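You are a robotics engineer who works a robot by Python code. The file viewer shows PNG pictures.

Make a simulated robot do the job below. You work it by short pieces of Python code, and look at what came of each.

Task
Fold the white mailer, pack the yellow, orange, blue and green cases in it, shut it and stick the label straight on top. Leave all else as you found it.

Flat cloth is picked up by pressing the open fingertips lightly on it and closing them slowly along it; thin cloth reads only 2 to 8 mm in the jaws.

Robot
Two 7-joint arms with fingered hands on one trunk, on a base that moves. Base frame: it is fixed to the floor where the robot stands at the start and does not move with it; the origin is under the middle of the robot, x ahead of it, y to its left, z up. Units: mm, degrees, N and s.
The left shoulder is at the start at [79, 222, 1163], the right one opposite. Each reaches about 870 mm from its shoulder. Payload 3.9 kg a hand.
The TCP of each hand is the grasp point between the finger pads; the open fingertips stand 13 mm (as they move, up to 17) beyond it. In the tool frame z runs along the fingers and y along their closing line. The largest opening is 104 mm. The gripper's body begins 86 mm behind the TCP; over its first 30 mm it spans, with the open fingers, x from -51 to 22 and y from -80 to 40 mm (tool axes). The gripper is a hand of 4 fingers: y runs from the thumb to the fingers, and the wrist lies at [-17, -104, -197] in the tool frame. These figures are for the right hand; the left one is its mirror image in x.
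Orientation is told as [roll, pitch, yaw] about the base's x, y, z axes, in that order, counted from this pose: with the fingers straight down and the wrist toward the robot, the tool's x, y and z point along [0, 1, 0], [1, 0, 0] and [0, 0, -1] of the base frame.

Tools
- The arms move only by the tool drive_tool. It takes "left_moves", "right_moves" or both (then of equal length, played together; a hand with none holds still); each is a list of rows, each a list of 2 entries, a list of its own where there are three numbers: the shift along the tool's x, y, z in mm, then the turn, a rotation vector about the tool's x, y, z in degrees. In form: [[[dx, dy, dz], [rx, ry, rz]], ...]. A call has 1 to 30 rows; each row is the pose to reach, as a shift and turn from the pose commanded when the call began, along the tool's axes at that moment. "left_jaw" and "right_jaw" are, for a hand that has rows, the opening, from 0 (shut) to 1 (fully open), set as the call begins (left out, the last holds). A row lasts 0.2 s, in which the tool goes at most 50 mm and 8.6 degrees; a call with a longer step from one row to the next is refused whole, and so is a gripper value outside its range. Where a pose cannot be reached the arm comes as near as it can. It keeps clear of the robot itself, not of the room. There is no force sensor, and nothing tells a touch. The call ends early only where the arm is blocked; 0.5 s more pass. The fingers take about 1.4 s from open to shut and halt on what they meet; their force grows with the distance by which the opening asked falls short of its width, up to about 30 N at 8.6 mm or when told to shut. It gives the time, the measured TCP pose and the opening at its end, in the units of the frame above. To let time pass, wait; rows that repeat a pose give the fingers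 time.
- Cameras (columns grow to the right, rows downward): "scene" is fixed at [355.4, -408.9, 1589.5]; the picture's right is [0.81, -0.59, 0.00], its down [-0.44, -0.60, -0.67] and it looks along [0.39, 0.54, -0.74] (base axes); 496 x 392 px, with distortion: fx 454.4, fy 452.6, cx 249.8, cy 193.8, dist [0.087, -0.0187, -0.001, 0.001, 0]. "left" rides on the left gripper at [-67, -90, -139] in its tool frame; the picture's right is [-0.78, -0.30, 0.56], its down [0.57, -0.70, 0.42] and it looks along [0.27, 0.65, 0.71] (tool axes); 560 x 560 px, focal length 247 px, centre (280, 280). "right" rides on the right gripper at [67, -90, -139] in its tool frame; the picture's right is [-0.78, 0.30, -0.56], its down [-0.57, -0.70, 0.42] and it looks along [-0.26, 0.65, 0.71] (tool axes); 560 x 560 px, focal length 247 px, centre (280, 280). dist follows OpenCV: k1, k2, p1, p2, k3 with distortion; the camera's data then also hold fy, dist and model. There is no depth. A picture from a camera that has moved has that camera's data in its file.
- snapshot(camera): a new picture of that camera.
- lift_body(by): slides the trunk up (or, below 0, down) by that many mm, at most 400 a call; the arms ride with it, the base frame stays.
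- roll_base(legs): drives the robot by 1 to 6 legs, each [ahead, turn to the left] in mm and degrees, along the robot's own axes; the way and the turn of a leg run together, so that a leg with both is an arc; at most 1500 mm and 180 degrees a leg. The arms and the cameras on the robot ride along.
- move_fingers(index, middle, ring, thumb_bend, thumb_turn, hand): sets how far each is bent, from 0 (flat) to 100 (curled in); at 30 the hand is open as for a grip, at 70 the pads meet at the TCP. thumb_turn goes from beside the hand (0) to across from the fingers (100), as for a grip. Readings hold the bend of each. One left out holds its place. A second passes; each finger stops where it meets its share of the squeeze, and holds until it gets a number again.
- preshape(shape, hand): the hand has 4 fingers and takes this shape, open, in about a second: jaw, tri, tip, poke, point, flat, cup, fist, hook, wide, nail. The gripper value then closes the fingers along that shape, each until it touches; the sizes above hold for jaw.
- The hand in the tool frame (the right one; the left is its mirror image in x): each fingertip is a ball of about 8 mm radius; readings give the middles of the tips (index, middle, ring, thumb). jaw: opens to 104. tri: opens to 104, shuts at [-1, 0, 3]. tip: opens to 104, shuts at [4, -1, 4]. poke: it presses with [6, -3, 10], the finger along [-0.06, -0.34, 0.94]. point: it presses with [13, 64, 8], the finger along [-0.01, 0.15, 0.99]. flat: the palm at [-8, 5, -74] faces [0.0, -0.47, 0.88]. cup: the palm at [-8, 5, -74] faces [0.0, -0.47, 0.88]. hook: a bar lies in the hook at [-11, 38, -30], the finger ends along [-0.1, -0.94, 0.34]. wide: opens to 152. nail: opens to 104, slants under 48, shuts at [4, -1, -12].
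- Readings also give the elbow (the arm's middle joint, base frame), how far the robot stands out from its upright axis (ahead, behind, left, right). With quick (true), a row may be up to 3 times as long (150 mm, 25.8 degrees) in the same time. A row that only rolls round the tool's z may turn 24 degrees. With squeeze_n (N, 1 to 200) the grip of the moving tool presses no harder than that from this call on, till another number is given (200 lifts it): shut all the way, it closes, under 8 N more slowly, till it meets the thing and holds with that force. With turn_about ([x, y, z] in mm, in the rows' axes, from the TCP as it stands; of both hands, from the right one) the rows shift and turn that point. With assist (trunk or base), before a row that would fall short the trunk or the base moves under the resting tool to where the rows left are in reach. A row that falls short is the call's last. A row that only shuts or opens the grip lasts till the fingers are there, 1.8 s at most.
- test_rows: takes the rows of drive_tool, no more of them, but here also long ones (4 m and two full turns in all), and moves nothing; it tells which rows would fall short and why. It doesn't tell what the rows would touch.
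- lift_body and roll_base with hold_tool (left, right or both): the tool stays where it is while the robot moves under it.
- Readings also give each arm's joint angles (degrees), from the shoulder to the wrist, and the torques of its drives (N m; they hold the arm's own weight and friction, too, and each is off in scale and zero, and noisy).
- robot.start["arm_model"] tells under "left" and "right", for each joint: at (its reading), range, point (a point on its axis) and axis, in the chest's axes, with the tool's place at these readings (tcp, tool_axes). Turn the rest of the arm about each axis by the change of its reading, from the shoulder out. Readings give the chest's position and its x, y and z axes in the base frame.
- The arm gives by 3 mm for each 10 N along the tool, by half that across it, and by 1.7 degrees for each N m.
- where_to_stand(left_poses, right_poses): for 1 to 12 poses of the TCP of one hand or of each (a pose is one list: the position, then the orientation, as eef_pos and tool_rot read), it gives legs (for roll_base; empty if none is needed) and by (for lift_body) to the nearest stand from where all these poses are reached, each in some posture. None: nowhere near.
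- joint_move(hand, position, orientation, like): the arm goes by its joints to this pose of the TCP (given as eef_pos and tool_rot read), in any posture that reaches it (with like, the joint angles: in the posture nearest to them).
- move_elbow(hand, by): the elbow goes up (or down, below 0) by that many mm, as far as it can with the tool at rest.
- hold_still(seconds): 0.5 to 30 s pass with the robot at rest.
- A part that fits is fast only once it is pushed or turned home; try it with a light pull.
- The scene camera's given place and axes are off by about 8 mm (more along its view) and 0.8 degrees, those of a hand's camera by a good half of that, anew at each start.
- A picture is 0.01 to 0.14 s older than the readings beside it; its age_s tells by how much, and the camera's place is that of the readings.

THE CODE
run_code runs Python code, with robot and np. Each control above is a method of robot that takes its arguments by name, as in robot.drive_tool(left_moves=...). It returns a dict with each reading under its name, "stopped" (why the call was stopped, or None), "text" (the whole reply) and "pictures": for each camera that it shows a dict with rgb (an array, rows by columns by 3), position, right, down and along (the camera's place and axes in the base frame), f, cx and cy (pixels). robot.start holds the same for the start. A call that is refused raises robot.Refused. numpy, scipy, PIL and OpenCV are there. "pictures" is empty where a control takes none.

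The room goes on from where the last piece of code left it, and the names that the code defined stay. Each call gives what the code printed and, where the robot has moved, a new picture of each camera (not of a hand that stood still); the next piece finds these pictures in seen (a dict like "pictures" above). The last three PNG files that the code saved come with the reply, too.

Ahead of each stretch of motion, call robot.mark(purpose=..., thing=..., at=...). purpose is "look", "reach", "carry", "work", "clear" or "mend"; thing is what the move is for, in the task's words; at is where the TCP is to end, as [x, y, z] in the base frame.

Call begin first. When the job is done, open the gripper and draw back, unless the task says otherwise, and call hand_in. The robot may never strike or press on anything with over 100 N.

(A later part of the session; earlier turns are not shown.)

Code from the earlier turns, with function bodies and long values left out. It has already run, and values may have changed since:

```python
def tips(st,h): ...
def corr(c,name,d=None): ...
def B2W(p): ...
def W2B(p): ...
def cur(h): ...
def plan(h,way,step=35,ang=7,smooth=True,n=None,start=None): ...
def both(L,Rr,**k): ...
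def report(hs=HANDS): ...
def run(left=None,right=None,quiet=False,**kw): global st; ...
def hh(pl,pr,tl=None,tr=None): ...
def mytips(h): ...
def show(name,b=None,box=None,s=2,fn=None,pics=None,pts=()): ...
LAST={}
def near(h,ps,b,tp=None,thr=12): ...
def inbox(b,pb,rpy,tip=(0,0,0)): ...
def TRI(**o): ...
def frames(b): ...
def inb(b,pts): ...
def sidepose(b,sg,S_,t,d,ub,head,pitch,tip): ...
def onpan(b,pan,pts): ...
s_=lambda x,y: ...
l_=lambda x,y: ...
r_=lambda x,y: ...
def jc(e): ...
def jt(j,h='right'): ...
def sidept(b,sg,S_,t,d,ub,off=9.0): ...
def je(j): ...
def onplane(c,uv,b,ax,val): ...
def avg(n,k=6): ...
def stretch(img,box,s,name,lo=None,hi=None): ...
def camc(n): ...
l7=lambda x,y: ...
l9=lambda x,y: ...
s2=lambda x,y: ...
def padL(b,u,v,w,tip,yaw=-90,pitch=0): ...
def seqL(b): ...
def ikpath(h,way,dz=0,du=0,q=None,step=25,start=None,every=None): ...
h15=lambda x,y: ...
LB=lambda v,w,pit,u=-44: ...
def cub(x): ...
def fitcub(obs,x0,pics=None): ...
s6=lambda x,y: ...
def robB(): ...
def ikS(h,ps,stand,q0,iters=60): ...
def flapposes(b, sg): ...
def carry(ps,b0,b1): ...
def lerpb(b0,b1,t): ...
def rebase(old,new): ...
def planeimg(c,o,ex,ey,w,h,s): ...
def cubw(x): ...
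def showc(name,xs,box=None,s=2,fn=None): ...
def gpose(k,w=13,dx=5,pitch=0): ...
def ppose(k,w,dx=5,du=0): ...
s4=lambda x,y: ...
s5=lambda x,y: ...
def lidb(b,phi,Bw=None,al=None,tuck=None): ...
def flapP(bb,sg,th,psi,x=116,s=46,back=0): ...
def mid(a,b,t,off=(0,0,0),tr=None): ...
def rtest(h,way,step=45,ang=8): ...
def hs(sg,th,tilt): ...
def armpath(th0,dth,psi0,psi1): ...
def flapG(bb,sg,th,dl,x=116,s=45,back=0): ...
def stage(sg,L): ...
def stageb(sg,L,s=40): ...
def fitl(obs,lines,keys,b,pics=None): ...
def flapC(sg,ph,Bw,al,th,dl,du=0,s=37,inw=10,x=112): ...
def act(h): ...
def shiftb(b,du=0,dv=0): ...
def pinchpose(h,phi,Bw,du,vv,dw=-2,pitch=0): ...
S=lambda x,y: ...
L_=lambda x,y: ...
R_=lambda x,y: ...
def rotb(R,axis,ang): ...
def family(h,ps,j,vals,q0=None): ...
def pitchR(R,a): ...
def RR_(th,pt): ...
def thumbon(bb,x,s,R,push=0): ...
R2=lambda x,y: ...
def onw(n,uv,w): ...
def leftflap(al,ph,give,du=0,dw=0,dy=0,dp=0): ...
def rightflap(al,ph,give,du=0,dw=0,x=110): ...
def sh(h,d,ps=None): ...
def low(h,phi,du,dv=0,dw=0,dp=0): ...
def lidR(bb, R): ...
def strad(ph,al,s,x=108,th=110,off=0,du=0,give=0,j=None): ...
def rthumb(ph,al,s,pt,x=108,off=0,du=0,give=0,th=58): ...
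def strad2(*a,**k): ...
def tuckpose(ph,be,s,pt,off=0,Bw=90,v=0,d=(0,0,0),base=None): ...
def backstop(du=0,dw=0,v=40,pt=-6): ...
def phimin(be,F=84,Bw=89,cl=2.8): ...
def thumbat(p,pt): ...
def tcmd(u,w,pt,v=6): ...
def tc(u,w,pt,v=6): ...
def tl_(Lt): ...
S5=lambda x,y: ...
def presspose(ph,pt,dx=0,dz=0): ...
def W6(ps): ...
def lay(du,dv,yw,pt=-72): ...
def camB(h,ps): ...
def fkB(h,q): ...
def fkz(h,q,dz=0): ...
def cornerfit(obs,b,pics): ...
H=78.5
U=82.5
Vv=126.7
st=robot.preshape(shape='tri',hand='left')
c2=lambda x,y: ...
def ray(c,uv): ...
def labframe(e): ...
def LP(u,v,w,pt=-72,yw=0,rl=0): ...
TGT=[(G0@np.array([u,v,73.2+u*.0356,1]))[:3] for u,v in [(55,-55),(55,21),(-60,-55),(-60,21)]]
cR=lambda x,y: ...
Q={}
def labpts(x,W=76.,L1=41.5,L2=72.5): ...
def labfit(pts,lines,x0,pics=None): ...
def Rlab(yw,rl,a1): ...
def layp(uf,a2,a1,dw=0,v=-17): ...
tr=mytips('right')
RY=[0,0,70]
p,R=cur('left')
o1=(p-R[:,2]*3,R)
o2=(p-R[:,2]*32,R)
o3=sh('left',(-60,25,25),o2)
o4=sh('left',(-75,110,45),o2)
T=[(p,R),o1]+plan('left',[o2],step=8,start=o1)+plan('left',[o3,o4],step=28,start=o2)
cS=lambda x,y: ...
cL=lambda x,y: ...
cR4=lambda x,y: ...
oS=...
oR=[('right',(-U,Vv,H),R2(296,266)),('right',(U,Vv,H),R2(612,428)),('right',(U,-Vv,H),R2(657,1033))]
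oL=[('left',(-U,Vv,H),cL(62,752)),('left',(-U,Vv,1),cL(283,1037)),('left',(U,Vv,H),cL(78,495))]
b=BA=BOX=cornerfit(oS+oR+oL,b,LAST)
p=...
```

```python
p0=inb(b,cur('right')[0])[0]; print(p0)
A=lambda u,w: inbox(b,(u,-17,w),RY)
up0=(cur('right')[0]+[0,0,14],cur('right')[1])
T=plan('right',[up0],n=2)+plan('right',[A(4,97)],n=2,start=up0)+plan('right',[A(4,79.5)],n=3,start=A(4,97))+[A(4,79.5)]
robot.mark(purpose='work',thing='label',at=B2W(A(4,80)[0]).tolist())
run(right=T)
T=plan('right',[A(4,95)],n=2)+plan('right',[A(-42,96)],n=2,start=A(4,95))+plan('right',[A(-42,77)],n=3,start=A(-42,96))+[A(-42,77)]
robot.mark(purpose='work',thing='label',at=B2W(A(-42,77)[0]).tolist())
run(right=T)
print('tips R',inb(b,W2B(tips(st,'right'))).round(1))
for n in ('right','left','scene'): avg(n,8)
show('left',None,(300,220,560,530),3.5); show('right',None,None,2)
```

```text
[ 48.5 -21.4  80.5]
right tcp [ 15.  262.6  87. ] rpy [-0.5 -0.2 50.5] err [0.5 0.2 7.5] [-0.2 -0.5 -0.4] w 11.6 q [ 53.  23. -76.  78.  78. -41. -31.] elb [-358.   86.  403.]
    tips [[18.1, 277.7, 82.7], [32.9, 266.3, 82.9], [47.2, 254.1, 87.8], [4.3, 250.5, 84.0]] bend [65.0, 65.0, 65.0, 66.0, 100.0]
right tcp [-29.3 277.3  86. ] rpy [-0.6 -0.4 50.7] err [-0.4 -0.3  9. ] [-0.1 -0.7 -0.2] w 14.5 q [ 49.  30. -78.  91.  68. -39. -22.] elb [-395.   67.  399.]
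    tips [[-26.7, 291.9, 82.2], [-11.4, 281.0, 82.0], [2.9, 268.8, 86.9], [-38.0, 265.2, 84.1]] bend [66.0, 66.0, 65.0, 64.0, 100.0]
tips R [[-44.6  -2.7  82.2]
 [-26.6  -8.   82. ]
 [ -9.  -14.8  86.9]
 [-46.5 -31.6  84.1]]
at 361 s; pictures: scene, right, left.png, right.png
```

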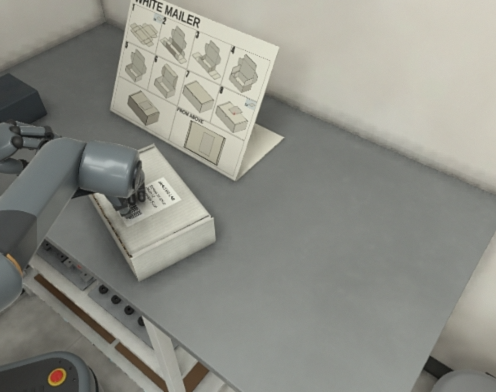

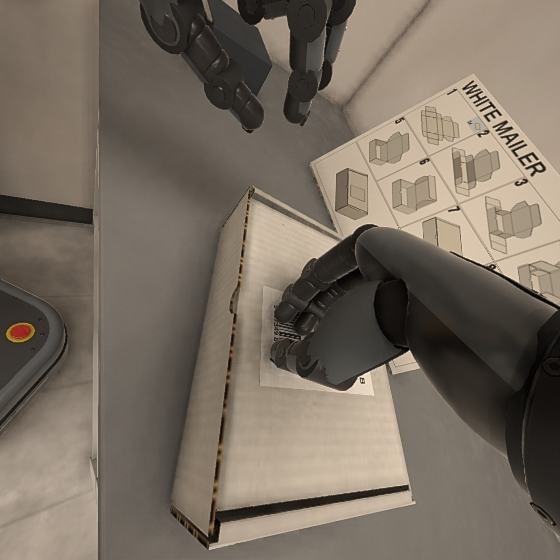

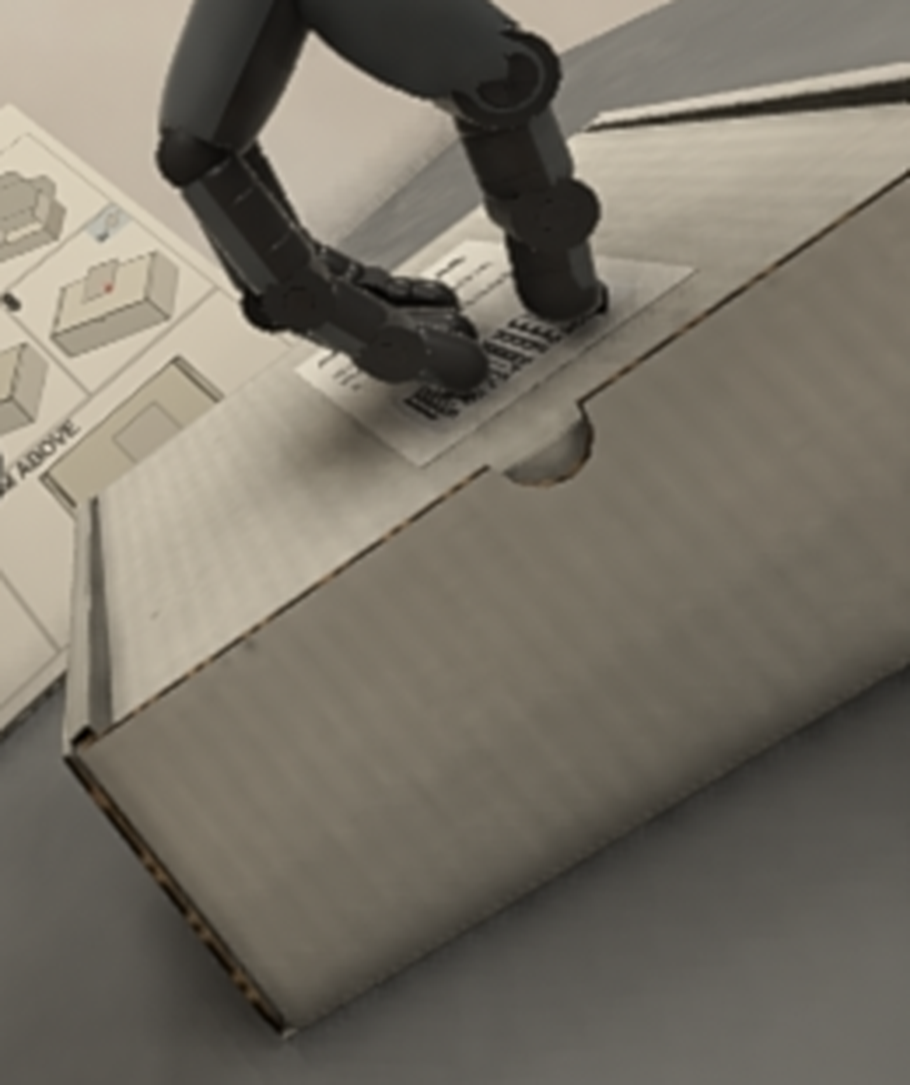

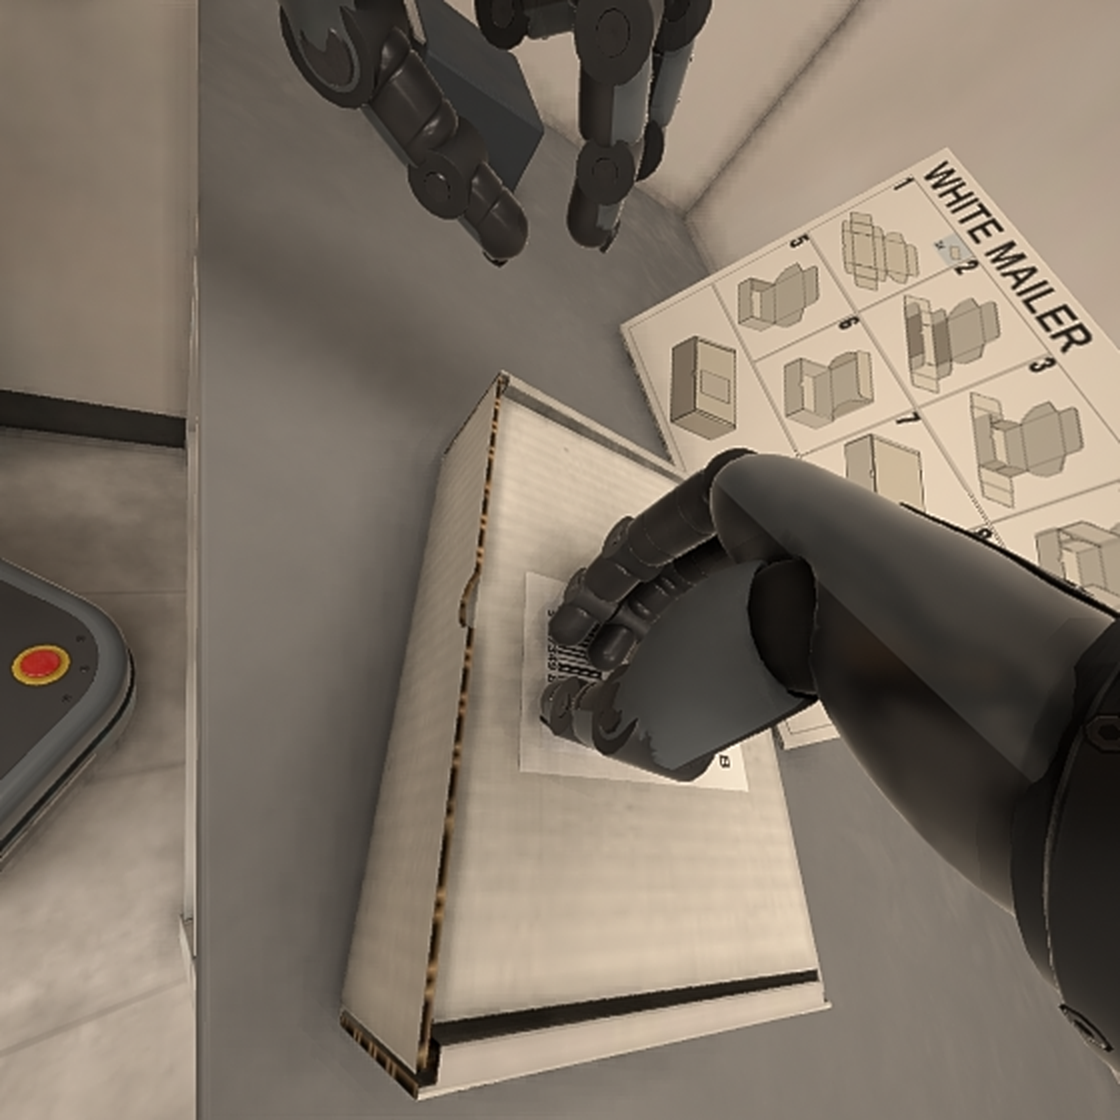

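```python
wr=[A(-42,112),inbox(b,(-15,-120,150),RY),inbox(b,(0,-215,160),[0,0,65])]
pl,Rl=cur('left'); wl=[(pl+[-5,35,15],Rl)]
T=both(wl,wr,step=30)
print(min(hh(a,c,jt(1.),jt(1.))[0] for a,c in zip(T['left'],T['right'])),ikpath('left',wl),ikpath('right',wr))
robot.mark(purpose='clear',thing='white mailer',at=B2W(wr[-1][0]).tolist())
TR=plan('right',wr[:1],n=2); run(right=TR,quiet=True)
T=both(wl,wr[1:],step=30)
run(**T,left_jaw=1.0,right_jaw=1.0)
for n in ('right','left','scene'): avg(n,10)
show('scene',None,None,2); show('right',None,(90,60,350,340),4); show('left',None,None,2)
```

```text
57.0 [([-35, 44, -46, 134, 86, 62, -81], 0, [-279, 860, 375])] [([50, 31, -76, 94, 69, -43, -21], 0, [-396, 59, 405]), ([50, 41, -66, 94, 84, -50, -37], 0, [-428, 26, 432]), ([47, 47, -59, 89, 91, -54, -46], 0, [-457, 13, 440])]
left tcp [-64.1 437.6 175.4] rpy [  7.1 -52.3 -30.8] err [-0.5 -1.5 -1.4] [ 0.  -0.1  0.4] w 100.2 q [-40.  38. -43. 133.  81.  56. -80.] elb [-314.  854.  372.]
    tips [[-36.8, 407.6, 218.9], [-25.2, 427.6, 221.3], [-95.5, 482.5, 204.5], [-94.5, 456.6, 127.0]] bend [31.0, 30.0, 95.0, 32.0, 97.0]
right tcp [-56.1  76.  158.7] rpy [-0.3 -0.3 45.7] err [-1.8 -0.7 -1.3] [ 0.  -0.4 -0.2] w 102.9 q [ 51.  50. -65.  91.  96. -49. -46.] elb [-456.    2.  461.]
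    tips [[-25.2, 125.4, 156.4], [-5.9, 110.8, 155.4], [10.8, 95.1, 159.3], [-98.5, 33.3, 157.1]] bend [31.0, 30.0, 30.0, 30.0, 97.0]
at 365 s; pictures: scene, right, left, scene.png, right.png, left.png
```

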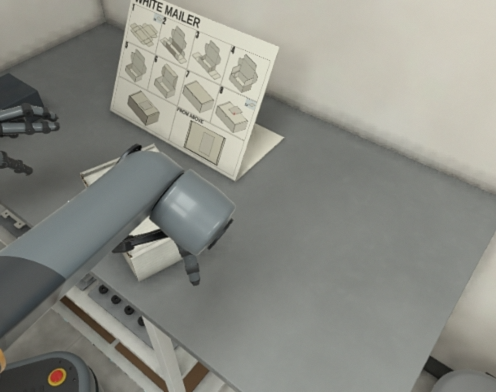

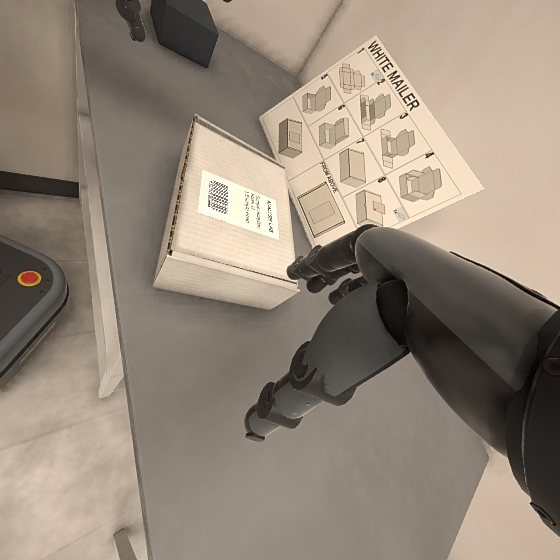

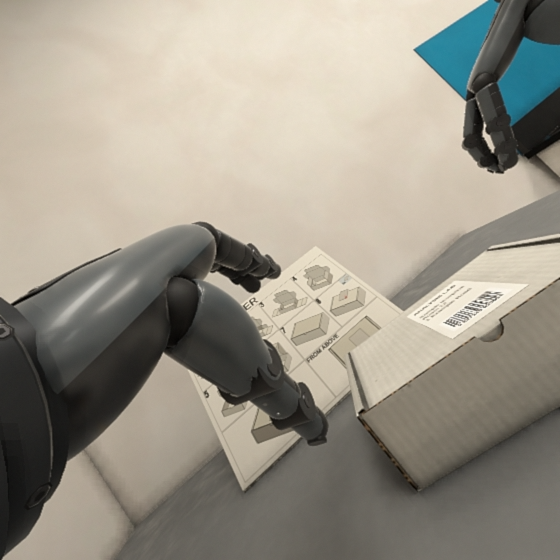

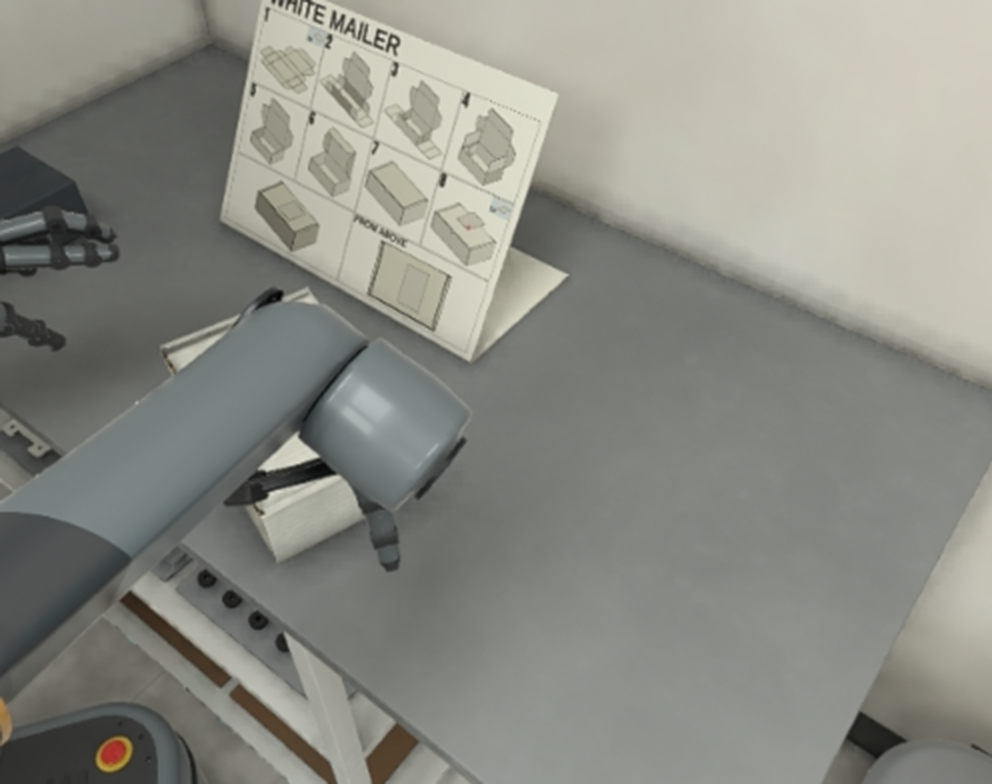

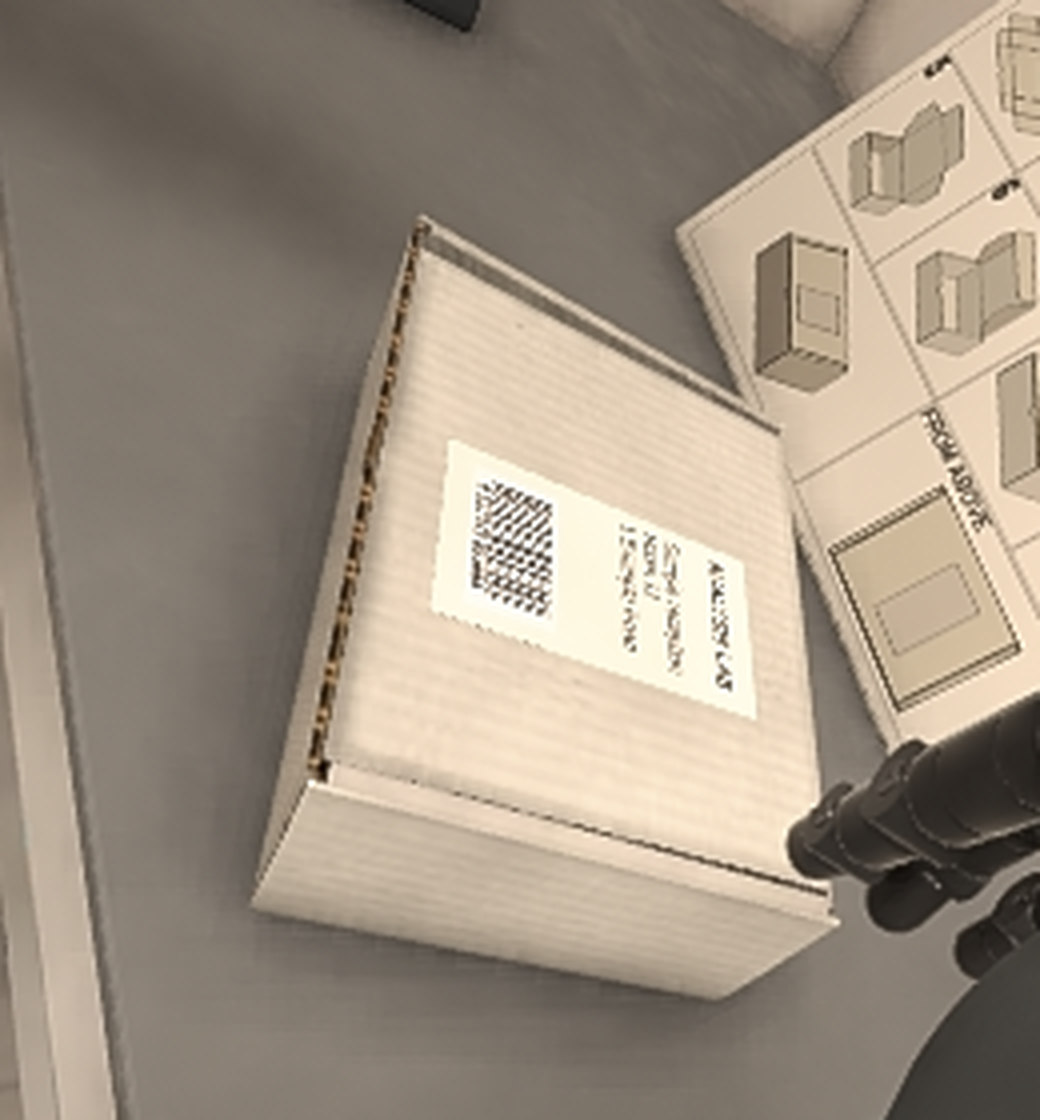

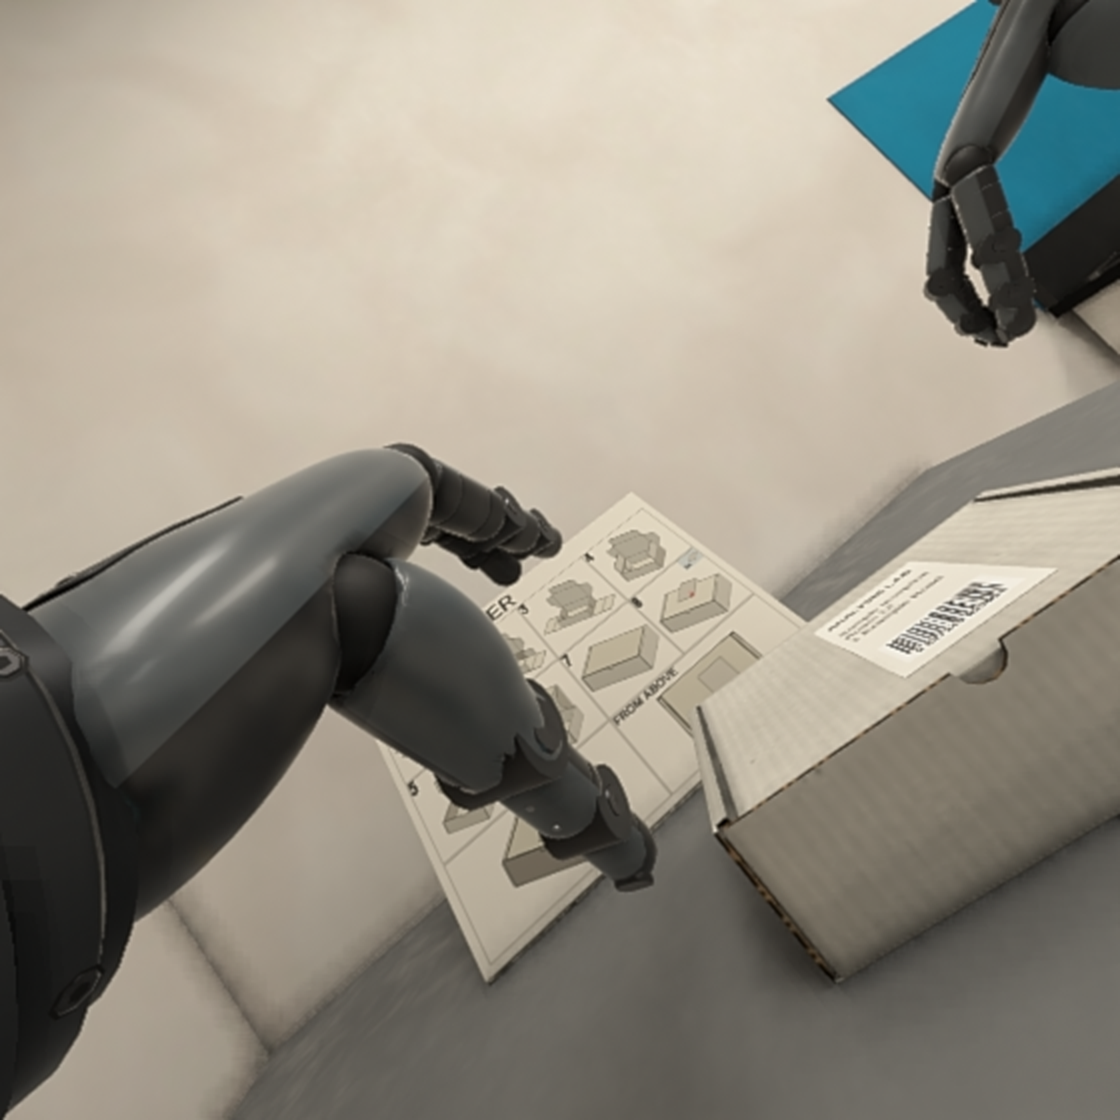

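```python
cR=lambda x,y:(90+x/4-.38,60+y/4-.38)
bf=cornerfit([('right',(-U,-Vv,H),cR(309,780)),('right',(-U,Vv,H),cR(422,214)),('right',(U,Vv,H),cR(786,422)),('right',(U,-Vv,H),cR(840,923)),('right',(-U,-Vv,1),cR(251,905)),('right',(U,-Vv,1),cR(722,999))],b,LAST)
c=corr(LAST['right'],'right'); Gf=frames(bf)['base']
def onlid(uv):
    w=73
    for _ in range(4): p=onplane(c,uv,bf,2,w); w=73.2+p[0]*.0356
    return p
C=np.array([onlid(cR(*p)) for p in [(450,438),(431,610),(756,719),(743,563)]]); print(C.round(1),C.mean(0).round(1))
print('long edges',[np.degrees(np.arctan2(*(C[j]-C[i])[1::-1])).round(1) for i,j in ((0,3),(1,2))],'short',[(np.degrees(np.arctan2(*(C[j]-C[i])[1::-1]))-90).round(1) for i,j in ((1,0),(2,3))])
o=(Gf@np.array([95,140,73.2+95*.0356,1]))[:3]
im=planeimg(c,o,-Gf[:3,1],-Gf[:3,0]-[0,0,.0356],280,190,3.5)
from PIL import Image
Image.fromarray(im).save('lid.png')
Image.fromarray(np.hstack([robot.start['pictures']['scene']['rgb'],LAST['scene']['rgb']])).resize((1984,784)).save('cmp.png')
print(near('left',act('left'),bf,mytips('left'),thr=70),near('right',act('right'),bf,mytips('right'),thr=70))
```

```text
[ 17.8 279.7 -19.3] [0.6 1.  0.7 1.2 1.2 1. ]
[[-60.   23.4  71.1]
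 [-58.4 -53.4  71.1]
 [ 55.  -51.9  75.2]
 [ 54.   24.4  75.1]] [ -2.4 -14.4  73.1]
long edges [np.float64(0.5), np.float64(0.7)] short [np.float64(1.2), np.float64(0.7)]
{} {}
at 365 s; pictures: lid.png, cmp.png
```

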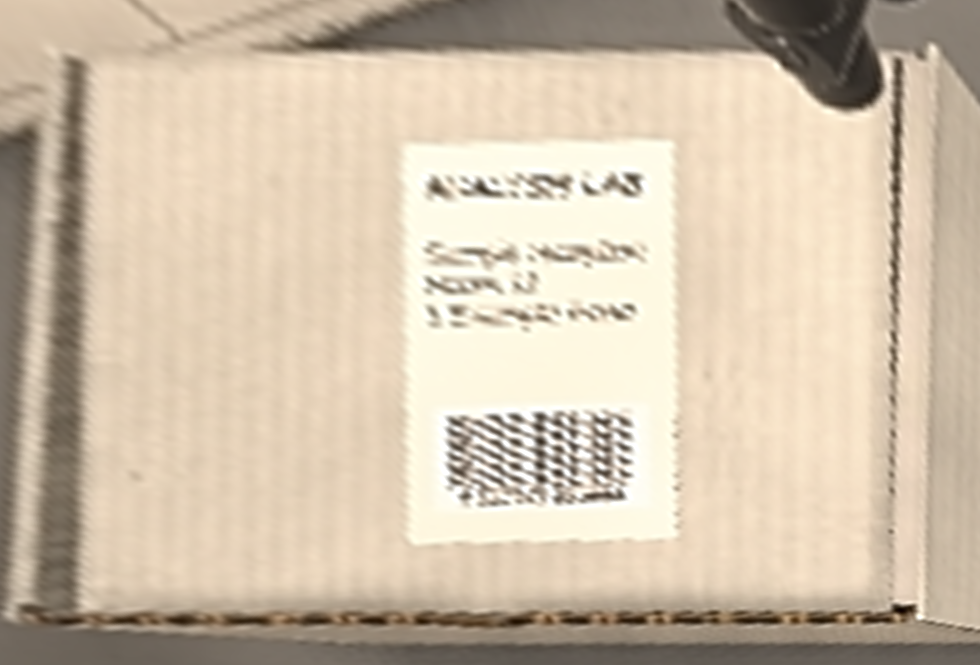

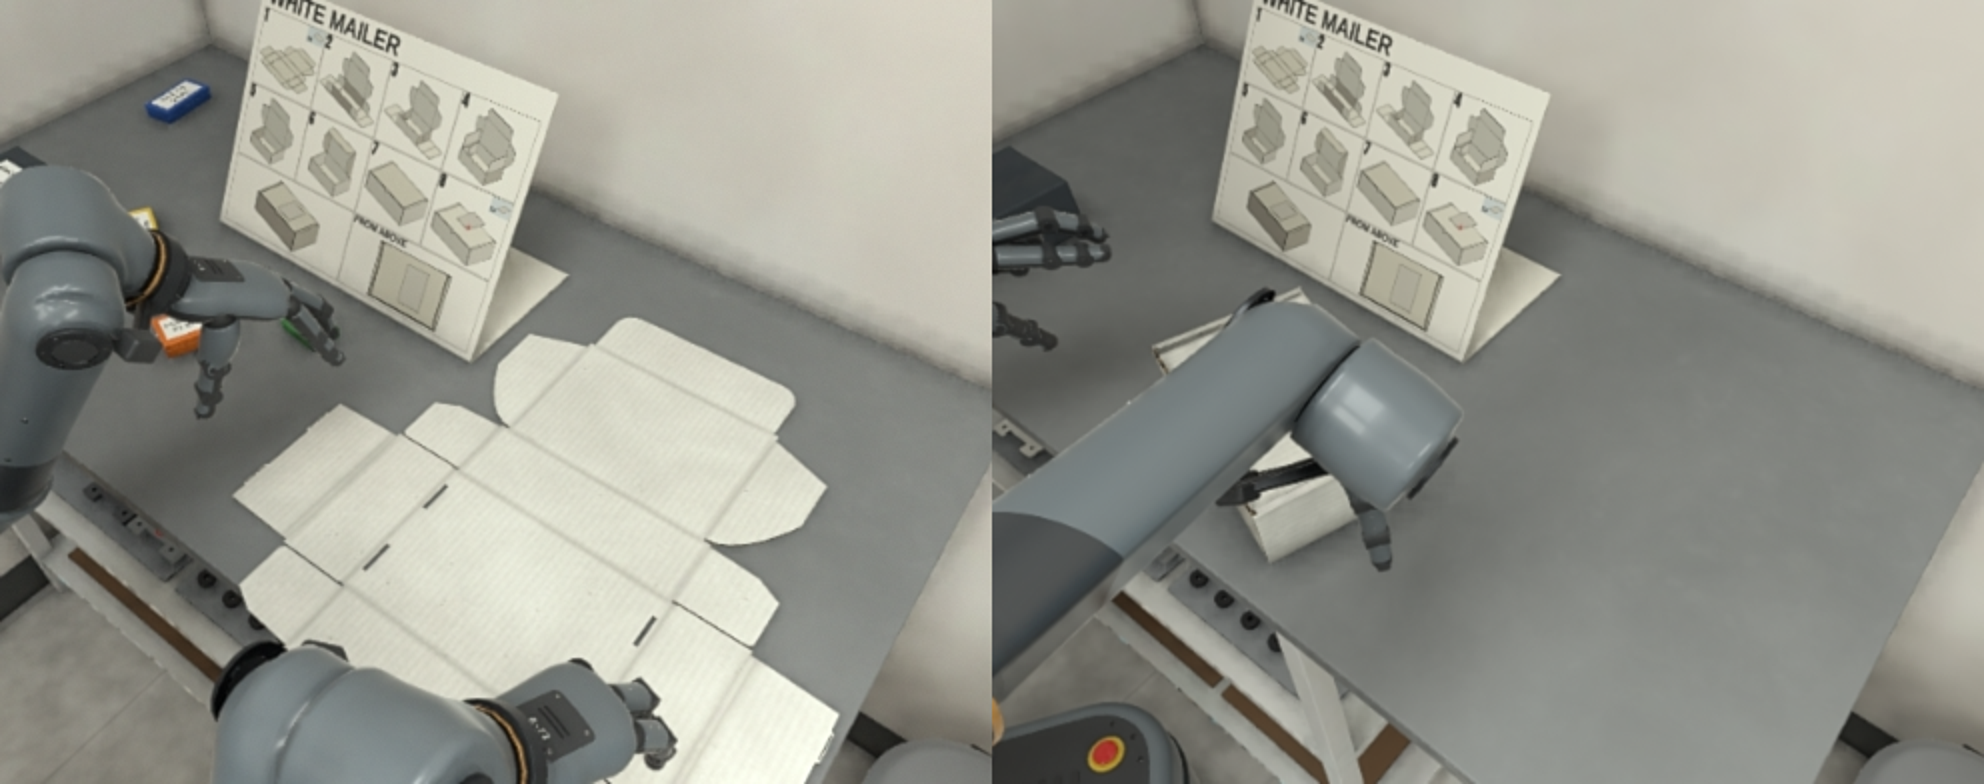

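Request:
hand_in()

```text
Handed in.
```

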